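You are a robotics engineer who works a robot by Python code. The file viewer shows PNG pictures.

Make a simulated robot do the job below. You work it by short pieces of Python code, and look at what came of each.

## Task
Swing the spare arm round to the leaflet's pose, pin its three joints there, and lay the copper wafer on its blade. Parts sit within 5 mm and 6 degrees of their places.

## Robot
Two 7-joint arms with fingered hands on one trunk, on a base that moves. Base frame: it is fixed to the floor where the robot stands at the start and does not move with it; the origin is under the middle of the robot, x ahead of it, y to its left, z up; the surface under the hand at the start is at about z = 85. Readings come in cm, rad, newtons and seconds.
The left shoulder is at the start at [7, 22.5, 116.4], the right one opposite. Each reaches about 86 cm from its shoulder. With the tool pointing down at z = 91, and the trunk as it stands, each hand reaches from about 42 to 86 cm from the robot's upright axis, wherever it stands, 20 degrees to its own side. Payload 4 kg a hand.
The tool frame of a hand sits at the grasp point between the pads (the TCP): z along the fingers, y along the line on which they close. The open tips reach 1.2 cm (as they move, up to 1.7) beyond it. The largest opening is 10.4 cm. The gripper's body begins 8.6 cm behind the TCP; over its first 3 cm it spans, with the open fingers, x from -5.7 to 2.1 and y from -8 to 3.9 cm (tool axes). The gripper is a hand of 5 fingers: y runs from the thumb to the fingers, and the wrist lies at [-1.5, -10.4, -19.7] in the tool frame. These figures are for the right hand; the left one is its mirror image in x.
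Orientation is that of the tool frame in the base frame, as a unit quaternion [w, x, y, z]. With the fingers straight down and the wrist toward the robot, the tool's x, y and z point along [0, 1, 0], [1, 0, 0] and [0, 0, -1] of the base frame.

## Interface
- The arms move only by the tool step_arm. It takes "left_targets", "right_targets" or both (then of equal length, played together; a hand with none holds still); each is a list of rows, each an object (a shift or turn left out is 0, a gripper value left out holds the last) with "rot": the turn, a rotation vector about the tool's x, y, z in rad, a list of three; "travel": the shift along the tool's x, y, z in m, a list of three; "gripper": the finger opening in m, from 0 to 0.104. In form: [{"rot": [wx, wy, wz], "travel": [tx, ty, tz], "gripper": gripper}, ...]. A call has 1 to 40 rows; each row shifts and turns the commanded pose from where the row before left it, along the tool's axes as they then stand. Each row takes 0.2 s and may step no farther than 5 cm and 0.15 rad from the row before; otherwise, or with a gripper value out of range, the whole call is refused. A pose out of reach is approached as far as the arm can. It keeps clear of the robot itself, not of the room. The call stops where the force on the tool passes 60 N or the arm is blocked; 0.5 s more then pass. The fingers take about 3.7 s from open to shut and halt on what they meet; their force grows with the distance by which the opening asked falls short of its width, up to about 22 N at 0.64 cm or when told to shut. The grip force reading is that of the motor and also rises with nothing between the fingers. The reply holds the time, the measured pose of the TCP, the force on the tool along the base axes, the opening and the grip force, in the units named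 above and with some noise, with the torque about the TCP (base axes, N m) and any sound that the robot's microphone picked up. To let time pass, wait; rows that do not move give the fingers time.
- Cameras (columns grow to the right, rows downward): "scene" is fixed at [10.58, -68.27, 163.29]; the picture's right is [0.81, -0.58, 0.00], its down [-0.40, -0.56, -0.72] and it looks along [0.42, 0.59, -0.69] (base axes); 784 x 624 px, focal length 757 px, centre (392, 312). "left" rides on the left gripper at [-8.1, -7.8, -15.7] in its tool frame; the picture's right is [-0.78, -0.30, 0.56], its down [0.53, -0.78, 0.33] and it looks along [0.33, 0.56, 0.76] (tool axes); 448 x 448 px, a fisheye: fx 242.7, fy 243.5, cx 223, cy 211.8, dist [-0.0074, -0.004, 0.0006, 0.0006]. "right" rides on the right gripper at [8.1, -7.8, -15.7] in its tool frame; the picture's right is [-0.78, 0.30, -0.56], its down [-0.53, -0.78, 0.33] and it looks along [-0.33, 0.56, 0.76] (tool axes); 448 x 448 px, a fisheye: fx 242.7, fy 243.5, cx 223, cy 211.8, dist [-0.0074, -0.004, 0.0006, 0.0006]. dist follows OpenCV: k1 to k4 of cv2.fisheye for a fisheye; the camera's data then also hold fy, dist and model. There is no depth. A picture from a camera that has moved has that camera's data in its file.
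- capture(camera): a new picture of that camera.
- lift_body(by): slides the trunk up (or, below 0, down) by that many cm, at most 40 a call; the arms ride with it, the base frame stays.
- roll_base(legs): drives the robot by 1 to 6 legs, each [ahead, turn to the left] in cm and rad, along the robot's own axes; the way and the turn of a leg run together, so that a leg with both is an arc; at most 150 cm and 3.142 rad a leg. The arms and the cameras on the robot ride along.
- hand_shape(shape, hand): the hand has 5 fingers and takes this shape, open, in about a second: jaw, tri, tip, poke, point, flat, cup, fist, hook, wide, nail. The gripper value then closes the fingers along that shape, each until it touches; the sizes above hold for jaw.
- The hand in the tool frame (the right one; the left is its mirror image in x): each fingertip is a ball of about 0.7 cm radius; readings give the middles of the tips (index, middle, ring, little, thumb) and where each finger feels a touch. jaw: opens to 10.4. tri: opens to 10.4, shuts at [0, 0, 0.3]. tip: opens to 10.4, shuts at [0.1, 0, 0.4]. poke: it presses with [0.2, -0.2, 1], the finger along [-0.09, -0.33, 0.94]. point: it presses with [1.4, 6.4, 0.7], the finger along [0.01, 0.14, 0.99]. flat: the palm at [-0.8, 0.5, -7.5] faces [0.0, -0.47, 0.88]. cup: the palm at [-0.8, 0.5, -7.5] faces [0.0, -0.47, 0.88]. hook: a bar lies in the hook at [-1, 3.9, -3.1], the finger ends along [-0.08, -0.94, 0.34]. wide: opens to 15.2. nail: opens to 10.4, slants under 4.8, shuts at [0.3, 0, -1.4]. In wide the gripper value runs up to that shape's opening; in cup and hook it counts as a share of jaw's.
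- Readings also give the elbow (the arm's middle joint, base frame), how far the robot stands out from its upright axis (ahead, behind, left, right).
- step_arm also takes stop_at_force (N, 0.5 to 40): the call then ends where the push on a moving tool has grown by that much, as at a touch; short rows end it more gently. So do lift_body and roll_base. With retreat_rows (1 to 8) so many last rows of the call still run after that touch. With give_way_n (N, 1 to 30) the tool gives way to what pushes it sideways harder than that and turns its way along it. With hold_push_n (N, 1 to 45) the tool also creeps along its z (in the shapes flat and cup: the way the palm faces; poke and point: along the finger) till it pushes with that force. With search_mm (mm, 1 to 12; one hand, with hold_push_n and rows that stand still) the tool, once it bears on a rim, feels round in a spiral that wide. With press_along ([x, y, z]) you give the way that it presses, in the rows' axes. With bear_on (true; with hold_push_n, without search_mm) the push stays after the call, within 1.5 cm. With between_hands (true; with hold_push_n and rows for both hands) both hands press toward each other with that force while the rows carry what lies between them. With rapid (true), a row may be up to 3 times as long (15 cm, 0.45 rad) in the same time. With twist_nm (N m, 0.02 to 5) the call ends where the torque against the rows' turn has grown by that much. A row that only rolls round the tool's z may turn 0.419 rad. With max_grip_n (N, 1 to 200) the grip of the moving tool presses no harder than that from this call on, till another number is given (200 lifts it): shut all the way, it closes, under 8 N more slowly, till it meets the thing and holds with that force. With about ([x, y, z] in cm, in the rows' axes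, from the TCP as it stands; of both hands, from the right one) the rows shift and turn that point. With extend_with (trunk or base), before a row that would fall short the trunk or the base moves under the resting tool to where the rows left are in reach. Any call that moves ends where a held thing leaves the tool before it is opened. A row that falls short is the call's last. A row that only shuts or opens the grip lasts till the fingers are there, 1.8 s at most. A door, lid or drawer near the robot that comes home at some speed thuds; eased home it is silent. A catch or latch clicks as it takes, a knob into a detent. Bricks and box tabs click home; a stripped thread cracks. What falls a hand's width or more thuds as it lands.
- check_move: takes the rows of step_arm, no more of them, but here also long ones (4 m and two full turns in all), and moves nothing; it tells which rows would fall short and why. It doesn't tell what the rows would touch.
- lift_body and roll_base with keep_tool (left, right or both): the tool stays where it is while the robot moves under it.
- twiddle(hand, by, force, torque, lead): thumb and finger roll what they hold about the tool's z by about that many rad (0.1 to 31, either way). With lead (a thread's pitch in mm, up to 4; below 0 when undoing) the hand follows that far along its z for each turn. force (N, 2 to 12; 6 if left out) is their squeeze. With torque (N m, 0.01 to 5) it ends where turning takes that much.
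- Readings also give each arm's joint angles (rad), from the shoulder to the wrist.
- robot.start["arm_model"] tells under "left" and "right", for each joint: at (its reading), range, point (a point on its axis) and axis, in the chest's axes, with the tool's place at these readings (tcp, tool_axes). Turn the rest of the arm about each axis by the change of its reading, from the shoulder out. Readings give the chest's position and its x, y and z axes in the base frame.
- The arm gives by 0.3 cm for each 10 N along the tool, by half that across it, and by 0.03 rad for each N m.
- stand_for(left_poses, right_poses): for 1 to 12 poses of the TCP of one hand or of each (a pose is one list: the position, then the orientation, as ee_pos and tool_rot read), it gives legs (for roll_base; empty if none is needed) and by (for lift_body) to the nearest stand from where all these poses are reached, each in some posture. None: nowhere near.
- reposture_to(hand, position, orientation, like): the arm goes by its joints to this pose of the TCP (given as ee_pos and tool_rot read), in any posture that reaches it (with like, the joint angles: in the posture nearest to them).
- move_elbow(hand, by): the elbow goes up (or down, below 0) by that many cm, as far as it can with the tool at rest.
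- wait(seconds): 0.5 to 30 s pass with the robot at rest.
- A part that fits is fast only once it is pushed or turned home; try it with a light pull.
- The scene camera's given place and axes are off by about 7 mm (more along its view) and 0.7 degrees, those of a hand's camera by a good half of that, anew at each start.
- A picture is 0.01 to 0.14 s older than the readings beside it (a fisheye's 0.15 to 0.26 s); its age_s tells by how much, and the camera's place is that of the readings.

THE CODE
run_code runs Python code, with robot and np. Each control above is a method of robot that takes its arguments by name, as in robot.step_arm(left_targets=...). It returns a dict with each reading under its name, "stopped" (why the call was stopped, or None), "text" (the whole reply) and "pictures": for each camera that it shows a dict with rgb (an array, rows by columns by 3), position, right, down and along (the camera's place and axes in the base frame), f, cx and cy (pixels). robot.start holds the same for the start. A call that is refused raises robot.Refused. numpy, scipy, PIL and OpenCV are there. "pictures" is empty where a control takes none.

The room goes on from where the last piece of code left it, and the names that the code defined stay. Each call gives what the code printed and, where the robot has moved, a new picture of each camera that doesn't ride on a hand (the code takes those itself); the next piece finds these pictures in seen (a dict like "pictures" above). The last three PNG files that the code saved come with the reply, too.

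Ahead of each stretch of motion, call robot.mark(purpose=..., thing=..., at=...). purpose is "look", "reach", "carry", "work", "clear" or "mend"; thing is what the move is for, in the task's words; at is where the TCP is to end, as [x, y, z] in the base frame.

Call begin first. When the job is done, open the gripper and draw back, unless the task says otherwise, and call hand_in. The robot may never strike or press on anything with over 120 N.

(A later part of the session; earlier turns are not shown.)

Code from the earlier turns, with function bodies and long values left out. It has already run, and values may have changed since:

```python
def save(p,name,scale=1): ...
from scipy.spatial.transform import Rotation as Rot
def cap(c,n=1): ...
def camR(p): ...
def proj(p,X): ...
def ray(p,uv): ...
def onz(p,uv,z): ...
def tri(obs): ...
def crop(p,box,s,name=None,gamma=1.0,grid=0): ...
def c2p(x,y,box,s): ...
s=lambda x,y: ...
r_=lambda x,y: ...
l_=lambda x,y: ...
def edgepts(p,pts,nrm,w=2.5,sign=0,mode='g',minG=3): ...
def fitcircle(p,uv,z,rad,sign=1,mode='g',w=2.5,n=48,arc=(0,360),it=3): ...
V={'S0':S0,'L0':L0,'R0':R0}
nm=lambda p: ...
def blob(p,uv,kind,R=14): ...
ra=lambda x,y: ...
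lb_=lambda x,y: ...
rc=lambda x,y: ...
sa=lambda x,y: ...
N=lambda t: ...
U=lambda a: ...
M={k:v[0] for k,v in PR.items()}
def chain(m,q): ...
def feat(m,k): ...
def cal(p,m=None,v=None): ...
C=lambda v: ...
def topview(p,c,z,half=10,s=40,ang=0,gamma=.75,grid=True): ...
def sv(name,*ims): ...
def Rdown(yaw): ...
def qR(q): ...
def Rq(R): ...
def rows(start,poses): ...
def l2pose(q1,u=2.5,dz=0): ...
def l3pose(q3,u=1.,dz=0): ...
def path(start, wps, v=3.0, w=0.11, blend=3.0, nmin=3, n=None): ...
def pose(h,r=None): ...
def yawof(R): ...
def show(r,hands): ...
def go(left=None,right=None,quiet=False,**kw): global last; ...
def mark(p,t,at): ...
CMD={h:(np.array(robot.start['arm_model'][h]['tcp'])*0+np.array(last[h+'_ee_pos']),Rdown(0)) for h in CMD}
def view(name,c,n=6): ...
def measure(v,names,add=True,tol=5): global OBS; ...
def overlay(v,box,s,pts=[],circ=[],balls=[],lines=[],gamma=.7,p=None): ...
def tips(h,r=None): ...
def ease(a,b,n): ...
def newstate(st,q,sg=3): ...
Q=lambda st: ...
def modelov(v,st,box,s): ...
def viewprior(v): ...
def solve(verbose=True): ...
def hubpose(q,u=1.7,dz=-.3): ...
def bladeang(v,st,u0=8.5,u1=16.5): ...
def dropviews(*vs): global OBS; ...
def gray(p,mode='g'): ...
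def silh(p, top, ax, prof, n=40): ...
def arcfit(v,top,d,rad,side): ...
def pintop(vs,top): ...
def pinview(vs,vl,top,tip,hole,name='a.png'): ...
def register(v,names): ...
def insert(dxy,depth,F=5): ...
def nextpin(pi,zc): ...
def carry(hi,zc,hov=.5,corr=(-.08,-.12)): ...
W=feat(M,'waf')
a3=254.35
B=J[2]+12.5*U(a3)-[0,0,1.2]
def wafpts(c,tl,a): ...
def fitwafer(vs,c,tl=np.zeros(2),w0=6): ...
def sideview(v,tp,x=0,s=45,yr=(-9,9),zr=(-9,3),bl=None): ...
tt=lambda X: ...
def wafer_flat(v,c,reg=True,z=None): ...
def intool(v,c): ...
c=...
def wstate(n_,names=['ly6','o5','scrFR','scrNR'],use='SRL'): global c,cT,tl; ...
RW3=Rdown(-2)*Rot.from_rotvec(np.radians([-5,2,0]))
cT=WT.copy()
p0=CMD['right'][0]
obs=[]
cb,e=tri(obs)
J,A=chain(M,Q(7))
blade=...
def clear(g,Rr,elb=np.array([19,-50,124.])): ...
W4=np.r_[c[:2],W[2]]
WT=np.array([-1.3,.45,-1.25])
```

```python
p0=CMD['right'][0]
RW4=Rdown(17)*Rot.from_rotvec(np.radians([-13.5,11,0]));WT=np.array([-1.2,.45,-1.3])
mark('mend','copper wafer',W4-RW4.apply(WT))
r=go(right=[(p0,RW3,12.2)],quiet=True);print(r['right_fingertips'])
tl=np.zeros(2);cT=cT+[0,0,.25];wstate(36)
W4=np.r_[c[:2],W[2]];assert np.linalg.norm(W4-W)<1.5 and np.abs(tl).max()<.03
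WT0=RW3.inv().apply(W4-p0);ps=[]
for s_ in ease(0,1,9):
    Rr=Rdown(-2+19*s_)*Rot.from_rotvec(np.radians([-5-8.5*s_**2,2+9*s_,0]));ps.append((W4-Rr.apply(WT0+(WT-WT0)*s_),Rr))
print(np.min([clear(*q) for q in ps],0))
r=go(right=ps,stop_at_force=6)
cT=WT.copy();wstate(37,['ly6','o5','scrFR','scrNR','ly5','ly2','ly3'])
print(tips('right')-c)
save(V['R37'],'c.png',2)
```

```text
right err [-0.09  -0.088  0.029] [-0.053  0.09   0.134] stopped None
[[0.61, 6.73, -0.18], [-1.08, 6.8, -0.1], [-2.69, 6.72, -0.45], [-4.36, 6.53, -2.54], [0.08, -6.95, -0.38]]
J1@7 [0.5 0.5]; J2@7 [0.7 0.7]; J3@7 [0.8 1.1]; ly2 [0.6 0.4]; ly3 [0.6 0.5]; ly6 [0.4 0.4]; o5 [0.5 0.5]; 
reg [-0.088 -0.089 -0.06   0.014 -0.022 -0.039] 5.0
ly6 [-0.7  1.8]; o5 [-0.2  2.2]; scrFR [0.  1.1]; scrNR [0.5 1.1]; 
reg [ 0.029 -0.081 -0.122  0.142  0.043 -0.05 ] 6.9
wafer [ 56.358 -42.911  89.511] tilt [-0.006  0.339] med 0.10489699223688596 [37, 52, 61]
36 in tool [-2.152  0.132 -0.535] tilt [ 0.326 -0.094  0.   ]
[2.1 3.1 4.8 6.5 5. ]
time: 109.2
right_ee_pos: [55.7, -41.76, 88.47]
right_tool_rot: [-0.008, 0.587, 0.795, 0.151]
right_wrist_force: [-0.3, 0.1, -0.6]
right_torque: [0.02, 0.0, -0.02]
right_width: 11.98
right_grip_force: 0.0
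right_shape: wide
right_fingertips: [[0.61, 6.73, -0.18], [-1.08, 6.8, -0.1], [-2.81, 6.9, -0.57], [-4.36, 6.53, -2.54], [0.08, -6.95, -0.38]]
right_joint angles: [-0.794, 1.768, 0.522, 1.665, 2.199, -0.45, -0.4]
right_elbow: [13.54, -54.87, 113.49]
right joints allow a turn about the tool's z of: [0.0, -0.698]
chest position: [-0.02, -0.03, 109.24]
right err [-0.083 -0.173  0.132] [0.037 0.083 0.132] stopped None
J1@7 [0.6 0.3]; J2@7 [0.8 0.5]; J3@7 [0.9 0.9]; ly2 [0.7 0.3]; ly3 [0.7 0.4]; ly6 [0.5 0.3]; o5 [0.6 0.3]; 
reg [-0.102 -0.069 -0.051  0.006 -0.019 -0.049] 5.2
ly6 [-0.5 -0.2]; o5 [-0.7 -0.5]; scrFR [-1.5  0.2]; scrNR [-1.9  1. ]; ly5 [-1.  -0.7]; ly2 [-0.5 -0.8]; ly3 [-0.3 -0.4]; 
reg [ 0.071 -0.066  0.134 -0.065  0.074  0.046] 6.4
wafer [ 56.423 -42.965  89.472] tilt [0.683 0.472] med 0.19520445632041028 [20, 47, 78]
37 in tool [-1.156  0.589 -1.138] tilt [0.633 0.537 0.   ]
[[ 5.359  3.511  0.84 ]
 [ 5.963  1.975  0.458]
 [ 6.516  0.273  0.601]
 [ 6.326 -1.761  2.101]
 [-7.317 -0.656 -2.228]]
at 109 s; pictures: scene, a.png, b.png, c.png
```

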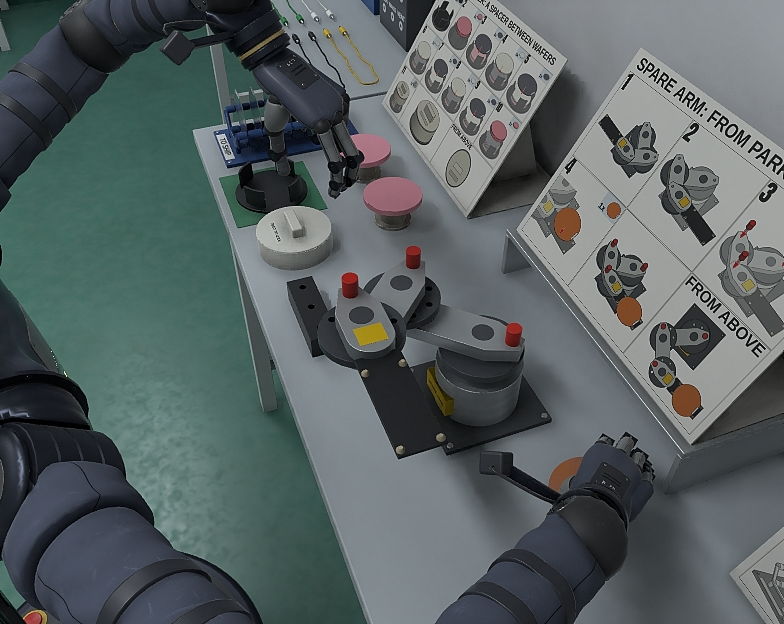

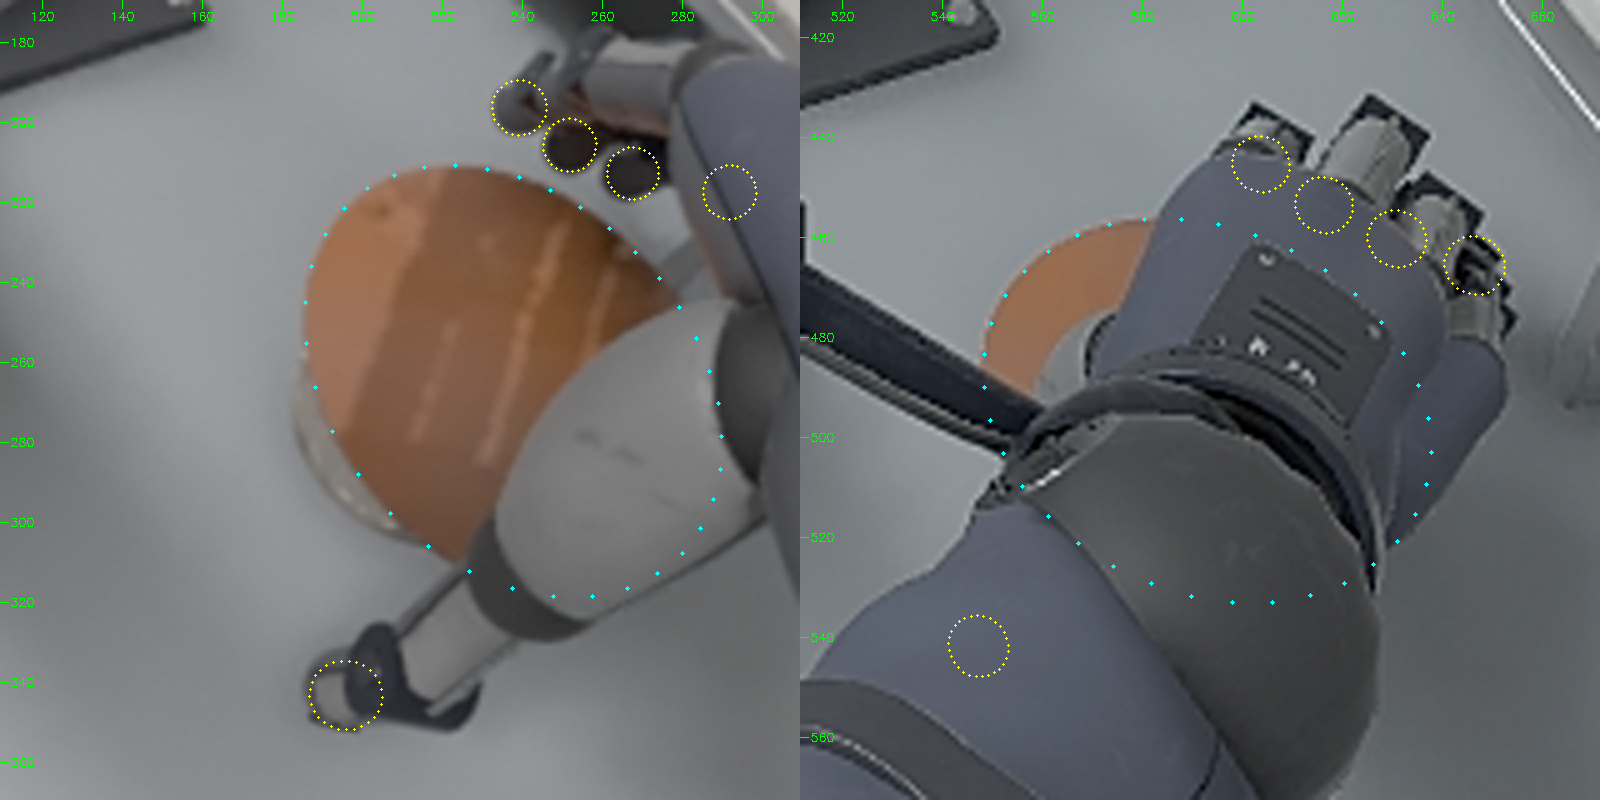

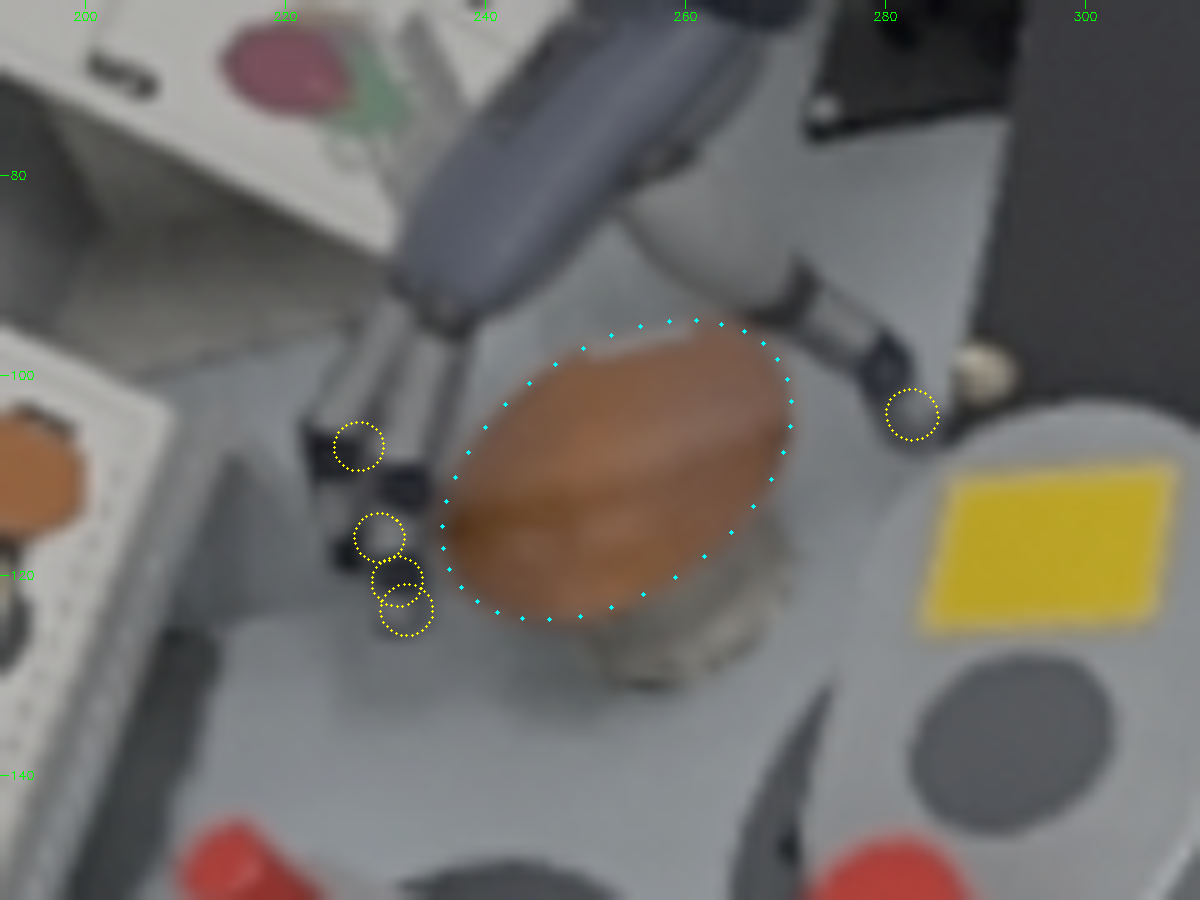

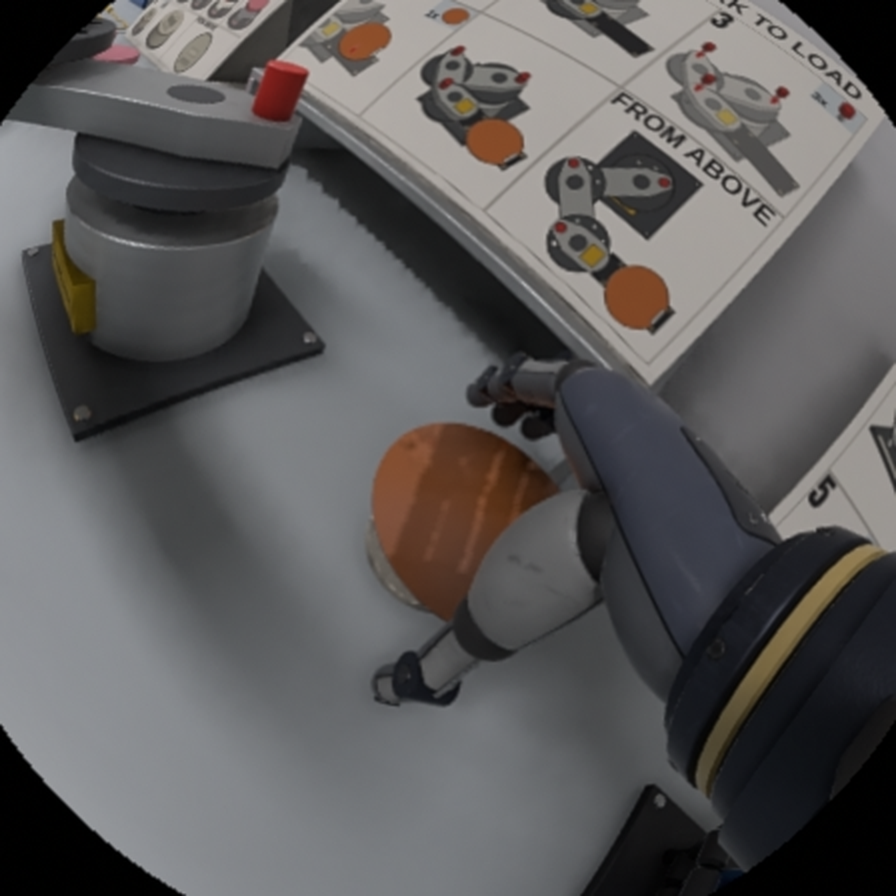

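```python
t=CMD['right'][0]+.15*U(17)+[0,0,-.42]
r=go(right=[(t,RW4,11.4),(t,RW4,9.0)],max_grip_n=2.5)
NR=['ly6','o5','scrFR','scrNR','ly5','ly3']
wstate(38,NR);print(tips('right')-c)
```

```text
time: 110.5
right_ee_pos: [55.9, -41.79, 88.14]
right_tool_rot: [-0.008, 0.587, 0.795, 0.151]
right_wrist_force: [-0.8, 0.2, 0.3]
right_torque: [0.05, -0.03, 0.0]
right_width: 10.29
right_grip_force: 0.0
right_shape: wide
right_fingertips: [[0.59, 5.57, 0.34], [-1.05, 5.68, 0.38], [-2.78, 5.53, 0.0], [-4.32, 5.34, -1.72], [0.01, -5.86, 0.2]]
right_touch: [[0.39, 4.85, -0.3], -, -, -, [-0.04, -4.33, -2.68]]
right_joint angles: [-0.819, 1.777, 0.529, 1.658, 2.218, -0.438, -0.419]
right_elbow: [13.57, -54.73, 113.45]
right joints allow a turn about the tool's z of: [0.0, -0.698]
chest position: [-0.03, -0.0, 109.24]
right err [-0.026 -0.247  0.222] [0.037 0.083 0.132] stopped None
J1@7 [0.5 0.4]; J2@7 [0.8 0.7]; J3@7 [0.9 1. ]; ly2 [0.5 0.4]; ly3 [0.6 0.4]; ly6 [0.4 0.4]; o5 [0.5 0.4]; 
reg [-0.103 -0.098 -0.023  0.003 -0.009 -0.042] 5.1
ly6 [ 0.8 -0.1]; o5 [ 0.8 -0.1]; scrFR [-0.4  0.1]; scrNR [-0.  -0.6]; ly5 [ 0.7 -0.2]; ly3 [ 1.  -0.1]; 
reg [-0.033 -0.     0.078  0.01  -0.045 -0.09 ] 5.4
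wafer [ 56.371 -43.043  89.411] tilt [ 0.428 -0.258] med 0.17796879320406095 [20, 34, 62]
38 in tool [-1.072  0.403 -1.448] tilt [-0.138  0.48   0.   ]
[[ 4.616  3.363 -0.198]
 [ 5.235  1.874 -0.523]
 [ 5.569  0.129 -0.523]
 [ 5.586 -1.786  0.781]
 [-5.928 -0.24  -2.813]]
at 110 s; pictures: scene, a.png, b.png
```

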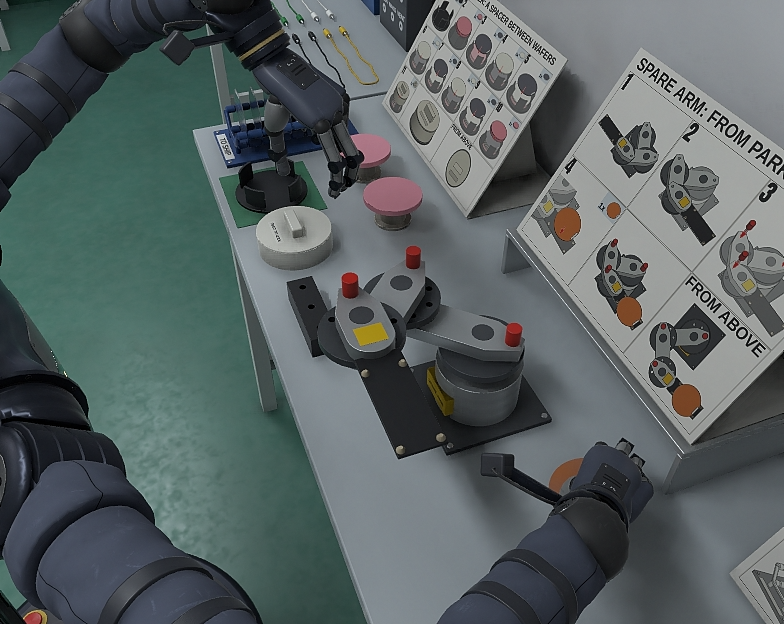

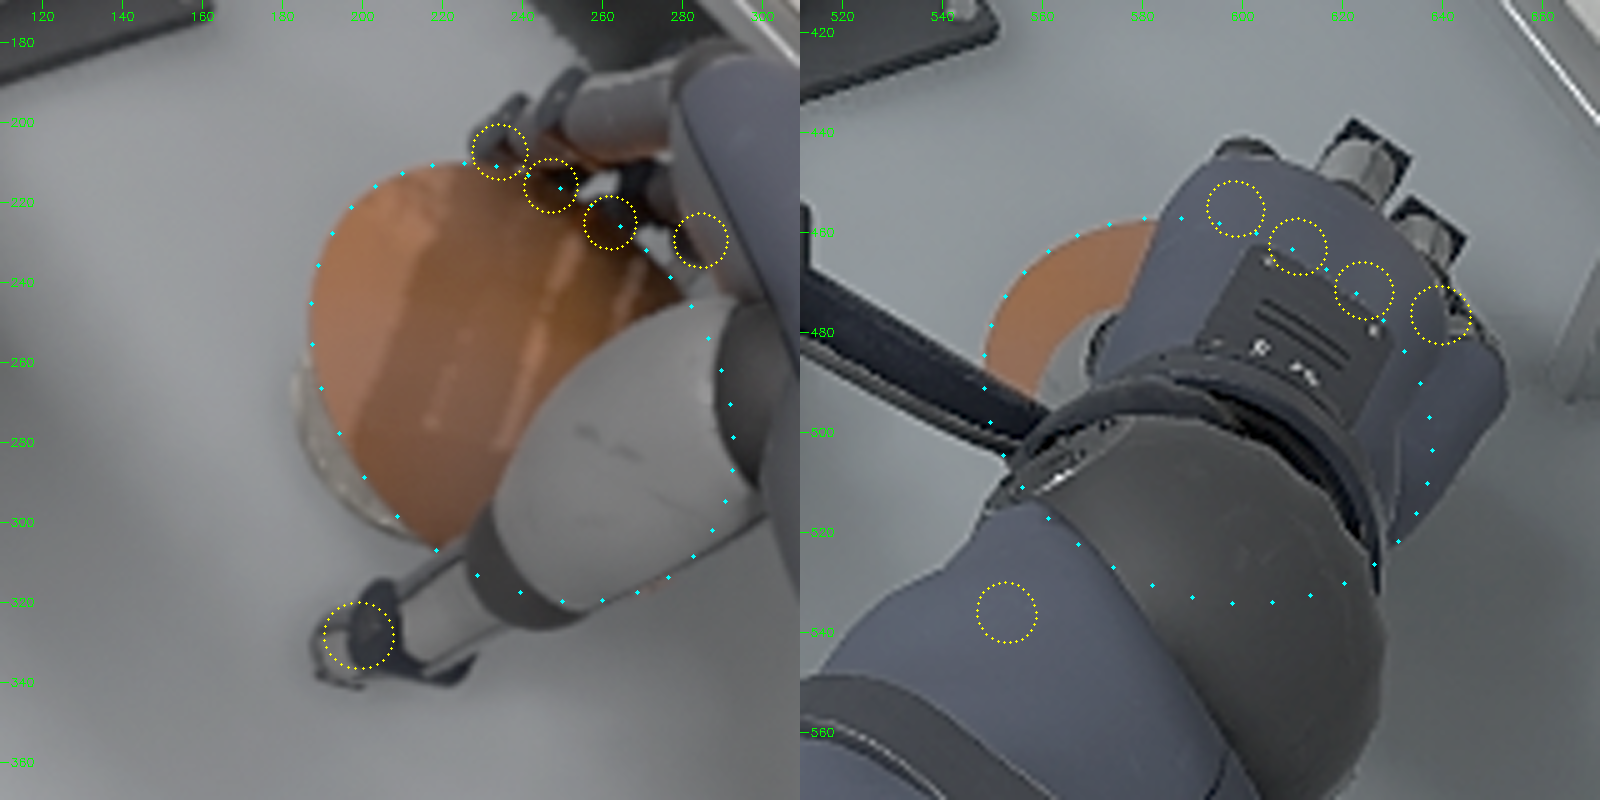

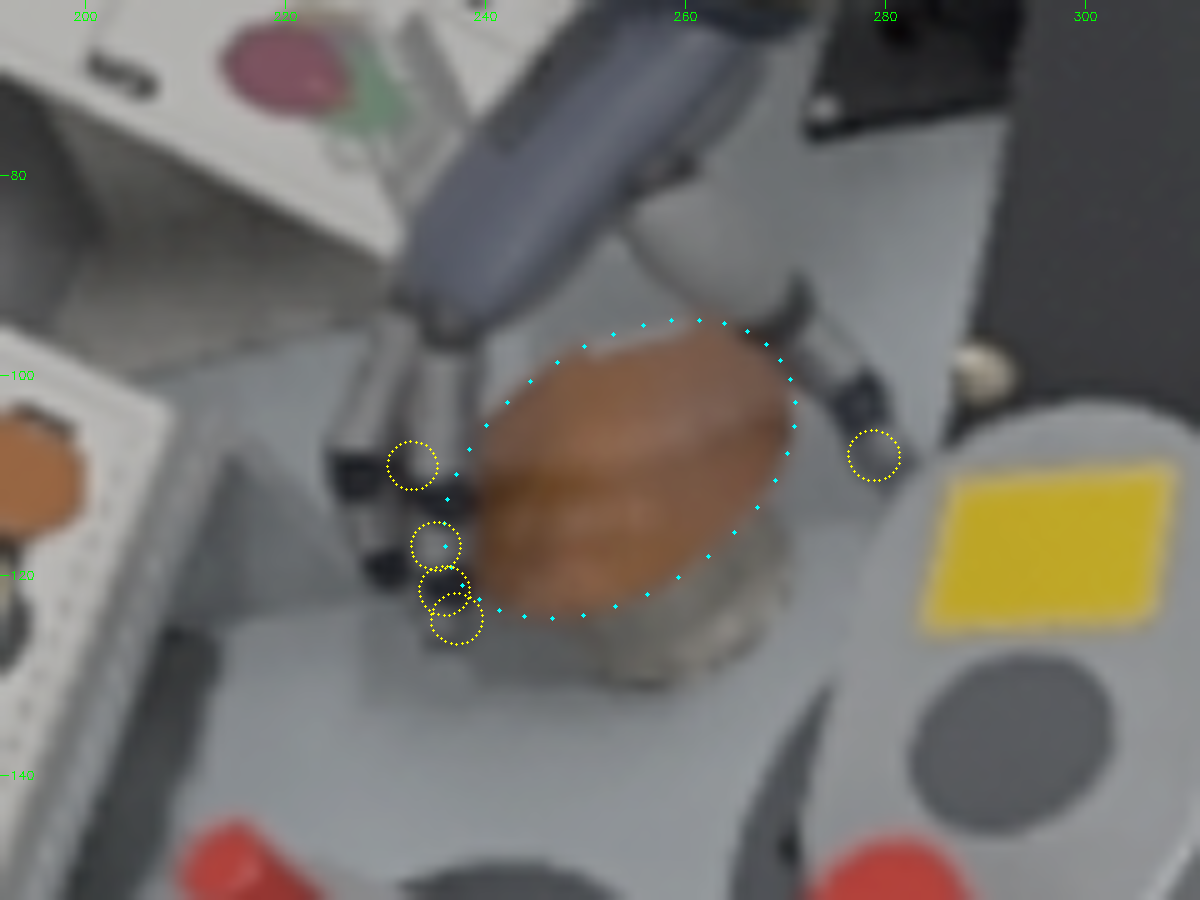

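```python
r=go(right=[(*CMD['right'],8.6),(*CMD['right'],8.6)],max_grip_n=3.5)
wstate(39,NR);print(tips('right')-c)
```

```text
time: 111.6
right_ee_pos: [55.91, -41.8, 88.1]
right_tool_rot: [-0.008, 0.587, 0.795, 0.151]
right_wrist_force: [-0.1, 0.0, 0.3]
right_mean force: [-0.05, -0.27, 0.17]
right_torque: [0.0, 0.02, 0.0]
right_width: 9.29
right_grip_force: 3.5
right_shape: wide
right_fingertips: [[0.69, 5.73, 0.28], [-1.07, 5.21, 0.43], [-2.77, 5.28, 0.01], [-4.32, 4.97, -1.54], [0.13, -5.82, 0.17]]
right_touch: [[0.34, 4.84, -0.38], [-1.14, 5.13, -0.61], [-2.56, 4.93, -0.84], -, [-0.06, -4.33, -2.73]]
right_joint angles: [-0.819, 1.777, 0.529, 1.658, 2.218, -0.438, -0.417]
right_elbow: [13.57, -54.73, 113.45]
right joints allow a turn about the tool's z of: [0.0, -0.698]
chest position: [-0.01, -0.01, 109.24]
right err [-0.016 -0.257  0.182] [0.037 0.083 0.132] stopped None
J1@7 [0.5 0.5]; J2@7 [0.7 0.7]; J3@7 [0.8 1.1]; ly2 [0.6 0.5]; ly3 [0.6 0.5]; ly6 [0.4 0.4]; o5 [0.5 0.4]; 
reg [-0.085 -0.092 -0.057  0.013 -0.027 -0.035] 4.8
ly6 [0.7 0.2]; o5 [0.8 0.2]; scrFR -; scrNR [ 0.  -0.4]; ly5 [0.6 0.1]; ly3 [0.8 0.3]; 
reg [-0.041  0.001  0.028  0.039 -0.029 -0.089] 2.2
wafer [ 56.27  -43.155  89.462] tilt [ 0.643 -0.288] med 0.09634689879242819 [19, 34, 52]
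39 in tool [-1.115  0.293 -1.578] tilt [-0.112  0.695  0.   ]
[[ 4.836  3.586 -0.175]
 [ 4.92   1.846 -0.773]
 [ 5.444  0.176 -0.679]
 [ 5.38  -1.736  0.434]
 [-5.822 -0.023 -2.842]]
at 112 s; pictures: scene, a.png, b.png
```

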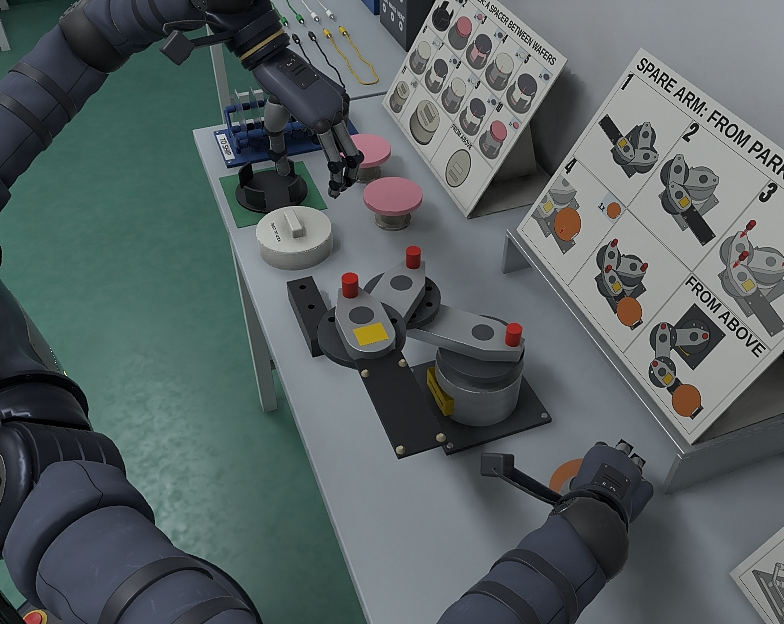

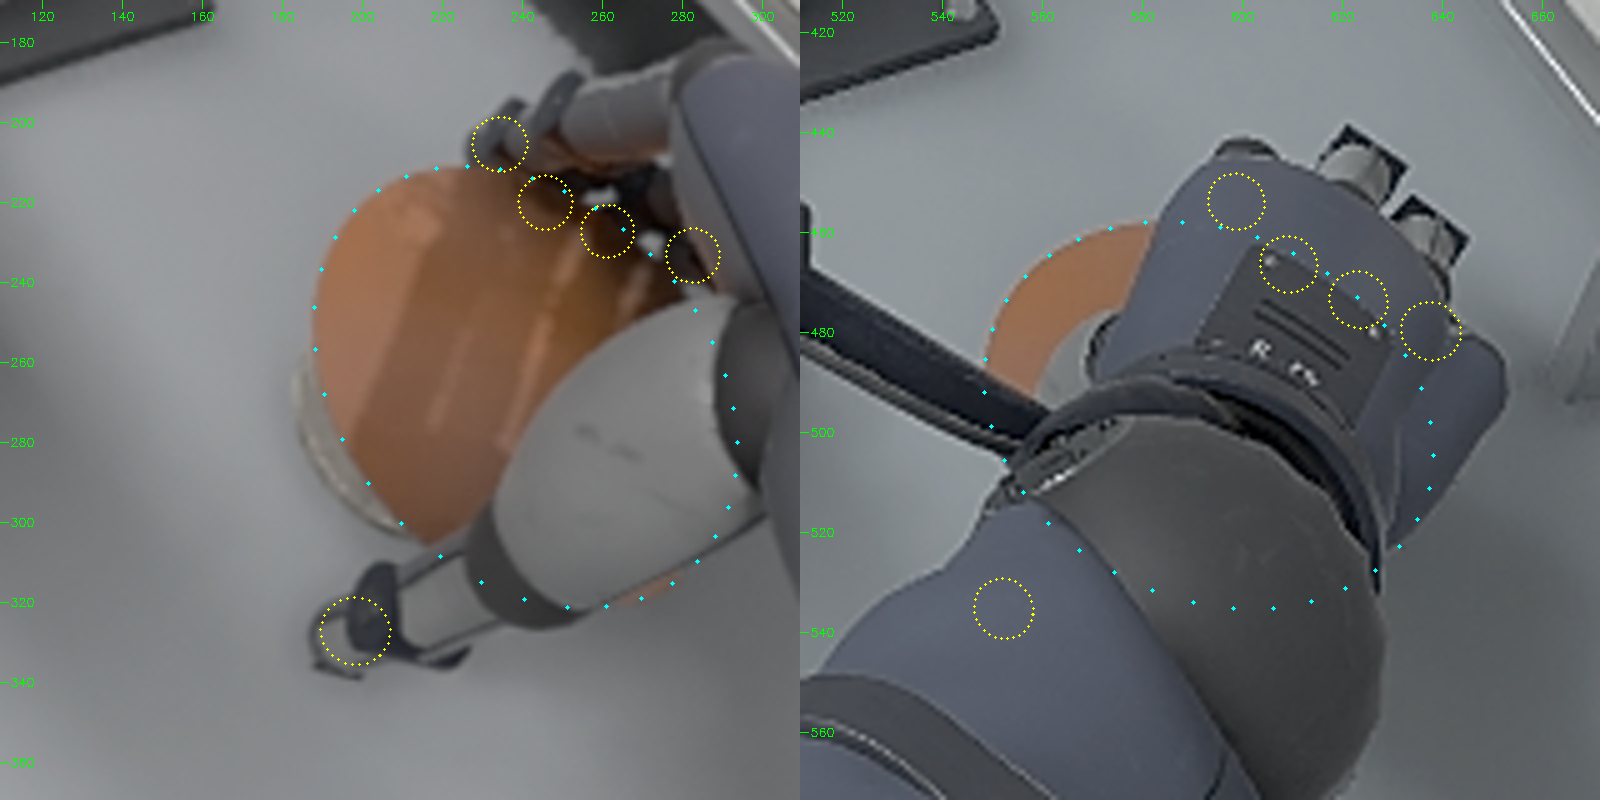

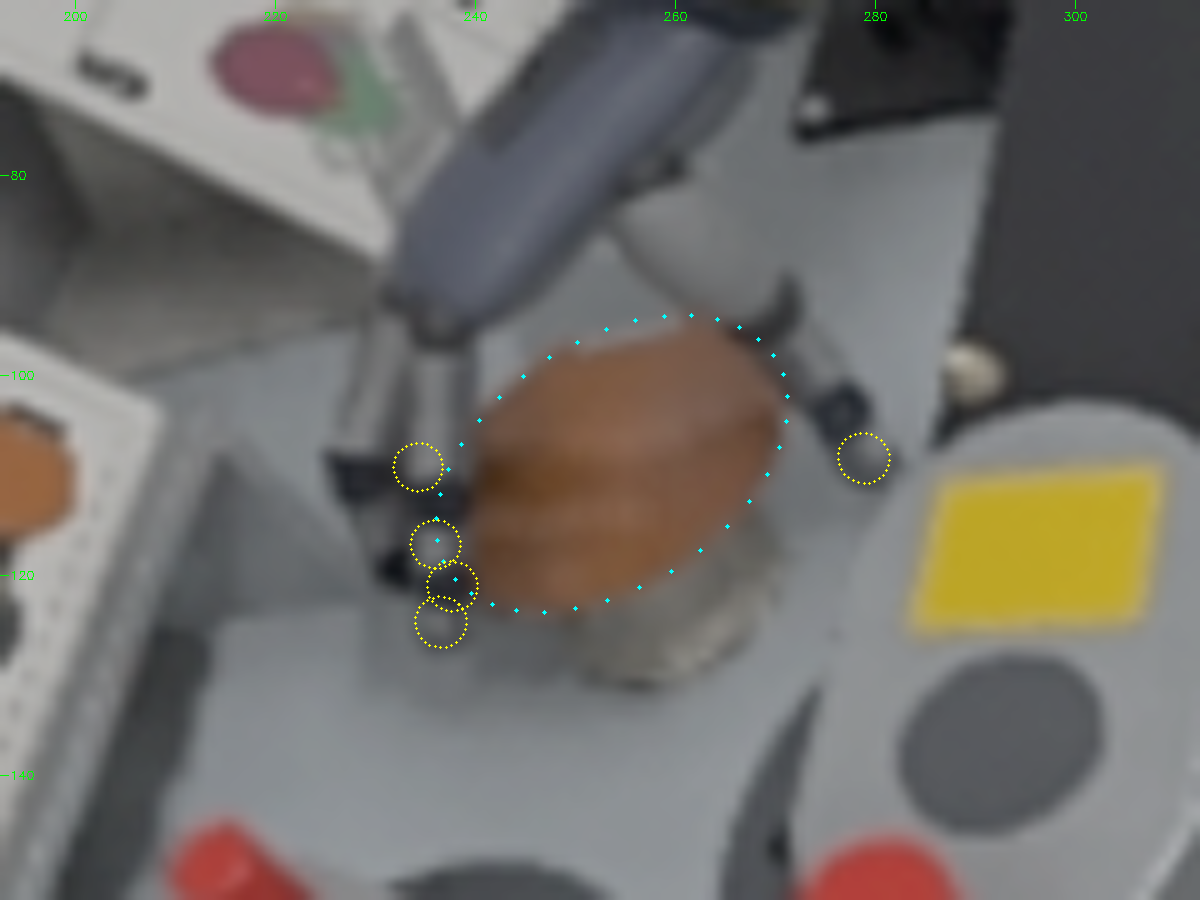

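```python
mark('carry','copper wafer',B-RW4.apply(cT))
p0=CMD['right'][0]
r=go(right=[(p0+[0,0,.25],RW4),(p0+[.15,.2,.6],RW4),(p0+[.35,.6,.85],RW4)])
wstate(40,NR)
```

```text
time: 112.5
right_ee_pos: [56.12, -40.99, 88.95]
right_tool_rot: [-0.008, 0.587, 0.795, 0.151]
right_wrist_force: [-0.5, 0.2, -1.3]
right_torque: [0.03, -0.03, 0.0]
right_width: 8.9
right_grip_force: 3.7
right_shape: wide
right_fingertips: [[0.53, 5.29, 0.43], [-1.1, 4.99, 0.39], [-2.85, 5.2, -0.03], [-4.19, 4.79, -1.55], [-0.03, -5.7, 0.17]]
right_touch: [[0.35, 4.85, -0.54], [-1.08, 5.08, -0.61], [-2.63, 4.86, -0.93], [-4.14, 4.2, -1.32], [0.0, -4.55, -2.67]]
right_joint angles: [-0.796, 1.794, 0.518, 1.669, 2.199, -0.438, -0.375]
right_elbow: [14.17, -54.51, 113.74]
right joints allow a turn about the tool's z of: [0.0, -0.698]
chest position: [-0.01, -0.0, 109.24]
right err [-0.156 -0.047  0.182] [0.037 0.083 0.132] stopped None
J1@7 [0.5 0.5]; J2@7 [0.7 0.7]; J3@7 [0.7 1.1]; ly2 [0.5 0.4]; ly3 [0.6 0.5]; ly6 [0.4 0.4]; o5 [0.5 0.4]; 
reg [-0.078 -0.088 -0.058  0.013 -0.027 -0.033] 4.1
ly6 [-1.1 -2.5]; o5 [-1.  -1.8]; scrFR [-1.7 -2.4]; scrNR [-2.  -3.7]; ly5 [-1.  -1.6]; ly3 [-0.9 -2. ]; 
reg [ 0.118  0.249  0.076 -0.022  0.062 -0.058] 12.0
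wafer [ 56.283 -42.852  90.242] tilt [2.155 0.978] med 0.19358825549153189 [20, 32, 52]
40 in tool [-1.539 -0.043 -1.671] tilt [1.504 1.827 0.   ]
at 113 s; pictures: scene, a.png, b.png
```

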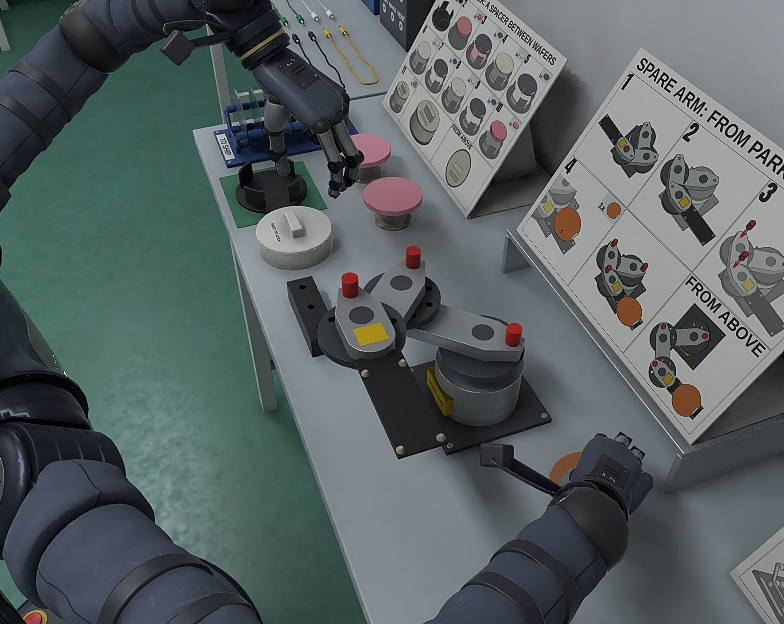

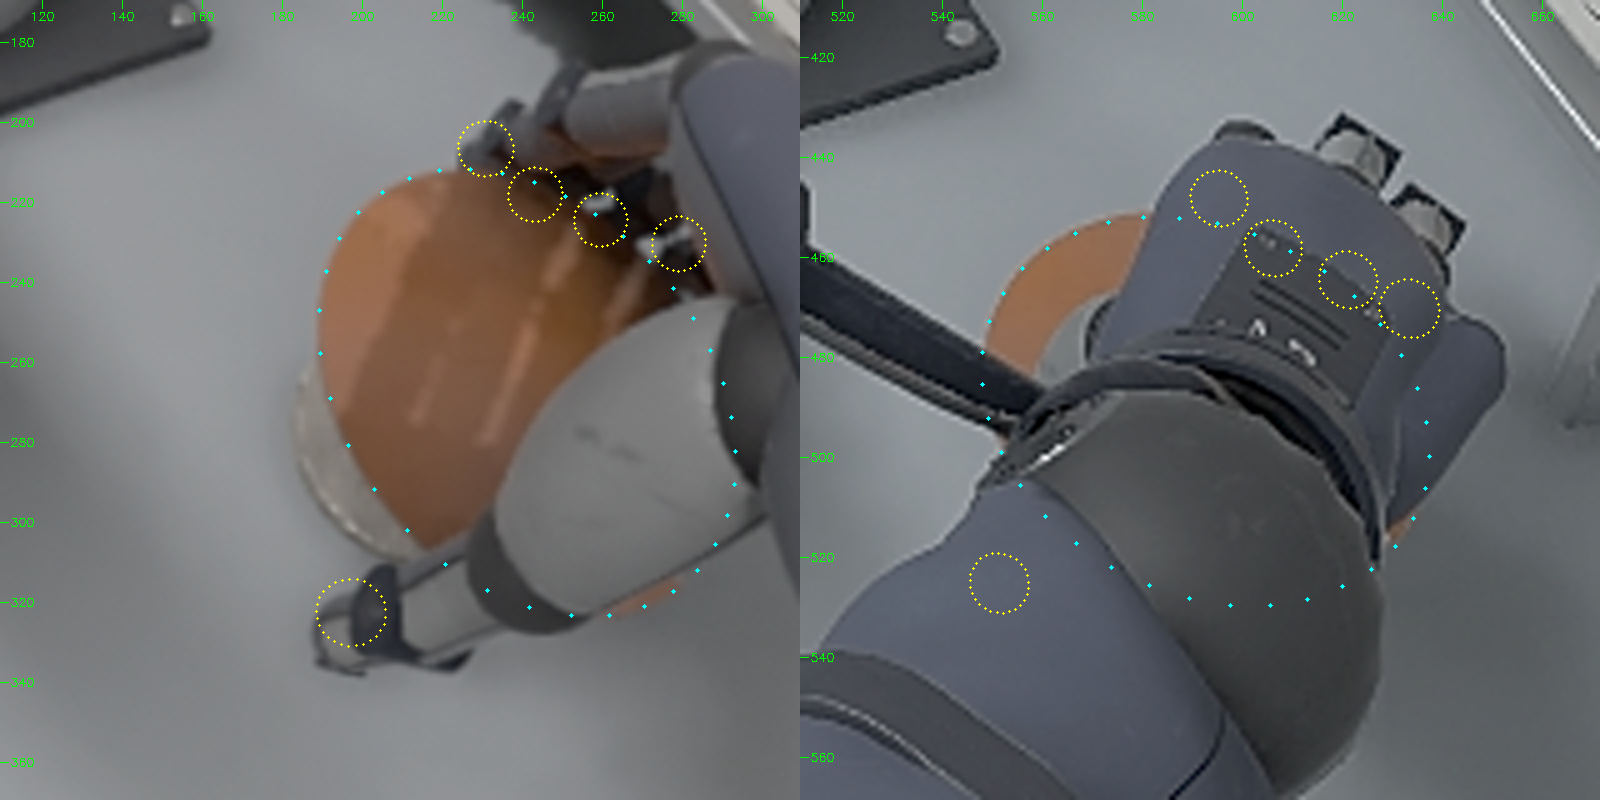

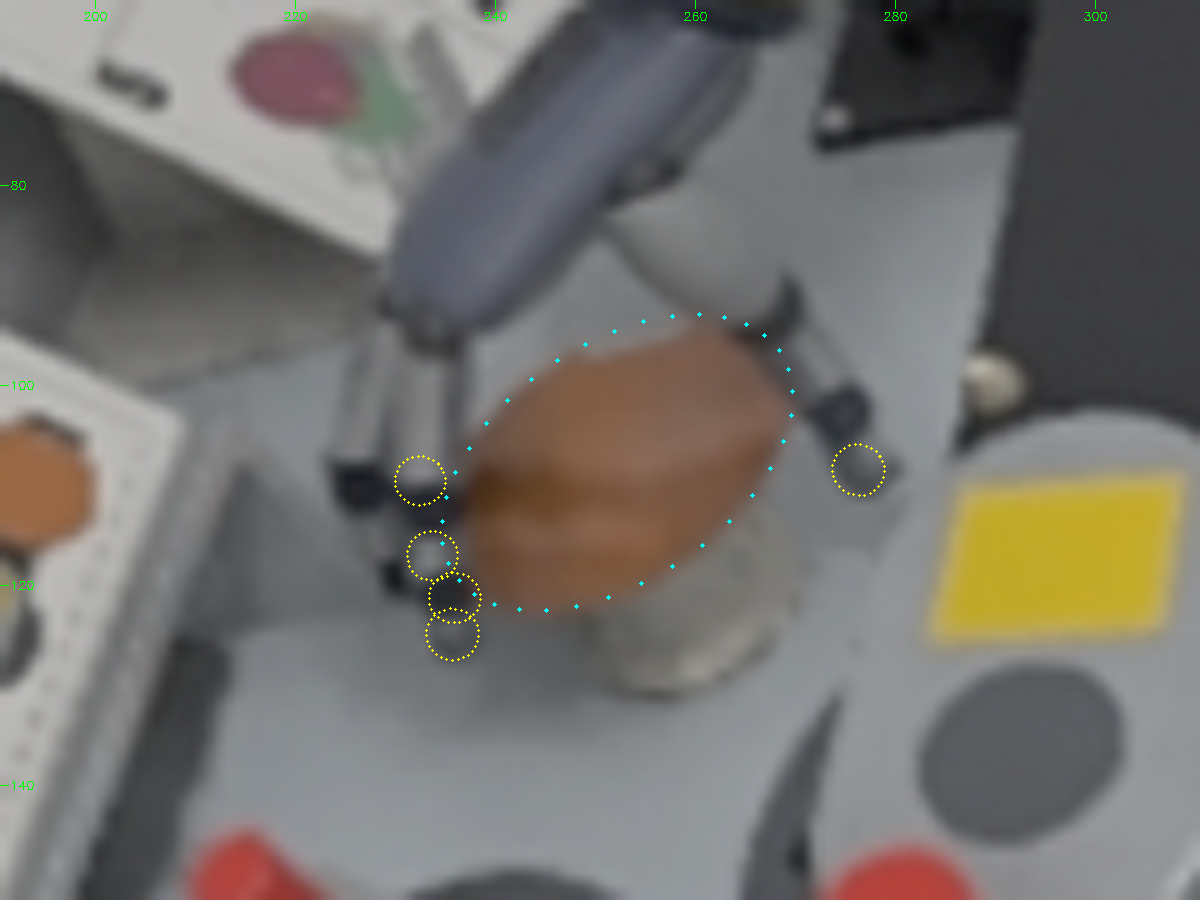

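```python
last=r=robot.wait(seconds=1.5);show(r,['right'])
wstate(41,NR)
bladeang('S41',7,8.5,16.5)
sv('c.png',topview(C('S41'),B,B[2],7,55,a3),topview(C('L41'),B,B[2],7,55,a3),topview(C('L41'),c,c[2],7,55,a3))
```

```text
time: 114.0
right_ee_pos: [56.11, -40.98, 88.99]
right_tool_rot: [-0.008, 0.587, 0.795, 0.151]
right_wrist_force: [0.0, 0.3, -0.8]
right_mean force: [-0.13, -0.19, -0.31]
right_torque: [0.0, -0.02, -0.02]
right_width: 8.97
right_grip_force: 3.9
right_shape: wide
right_fingertips: [[0.53, 5.29, 0.43], [-1.03, 5.1, 0.46], [-2.85, 5.2, -0.03], [-4.31, 4.84, -1.47], [-0.03, -5.7, 0.17]]
right_touch: [[0.39, 4.69, -0.47], [-1.18, 5.1, -0.59], [-2.59, 4.93, -0.87], [-4.16, 4.22, -1.39], [-0.03, -4.44, -2.73]]
right_joint angles: [-0.794, 1.792, 0.518, 1.669, 2.199, -0.438, -0.375]
right_elbow: [14.17, -54.51, 113.74]
chest position: [-0.01, -0.01, 109.24]
J1@7 [0.5 0.4]; J2@7 [0.7 0.7]; J3@7 [0.8 1.1]; ly2 [0.6 0.4]; ly3 [0.6 0.5]; ly6 [0.4 0.4]; o5 [0.5 0.4]; 
reg [-0.087 -0.093 -0.055  0.009 -0.023 -0.036] 4.8
ly6 [ 0.1 -0. ]; o5 [-0.1  0. ]; scrFR [-1.2  0.2]; scrNR [-1.2 -0.1]; ly5 [-0.2 -0.1]; ly3 [ 0.3 -0.2]; 
reg [ 0.038 -0.013  0.098  0.034  0.012 -0.046] 4.2
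wafer [ 56.471 -42.612  90.307] tilt [2.24  0.376] med 0.1858452453223559 [22, 32, 50]
41 in tool [-1.381  0.21  -1.605] tilt [0.945 2.066 0.   ]
S41 a3 254.76129899080786 slopes,offsets [-1.005  2.512 -0.252 -2.682] -> a3 by offset 254.37080398325426 by slope 254.13255560039505
at 114 s; pictures: scene, a.png, b.png
```

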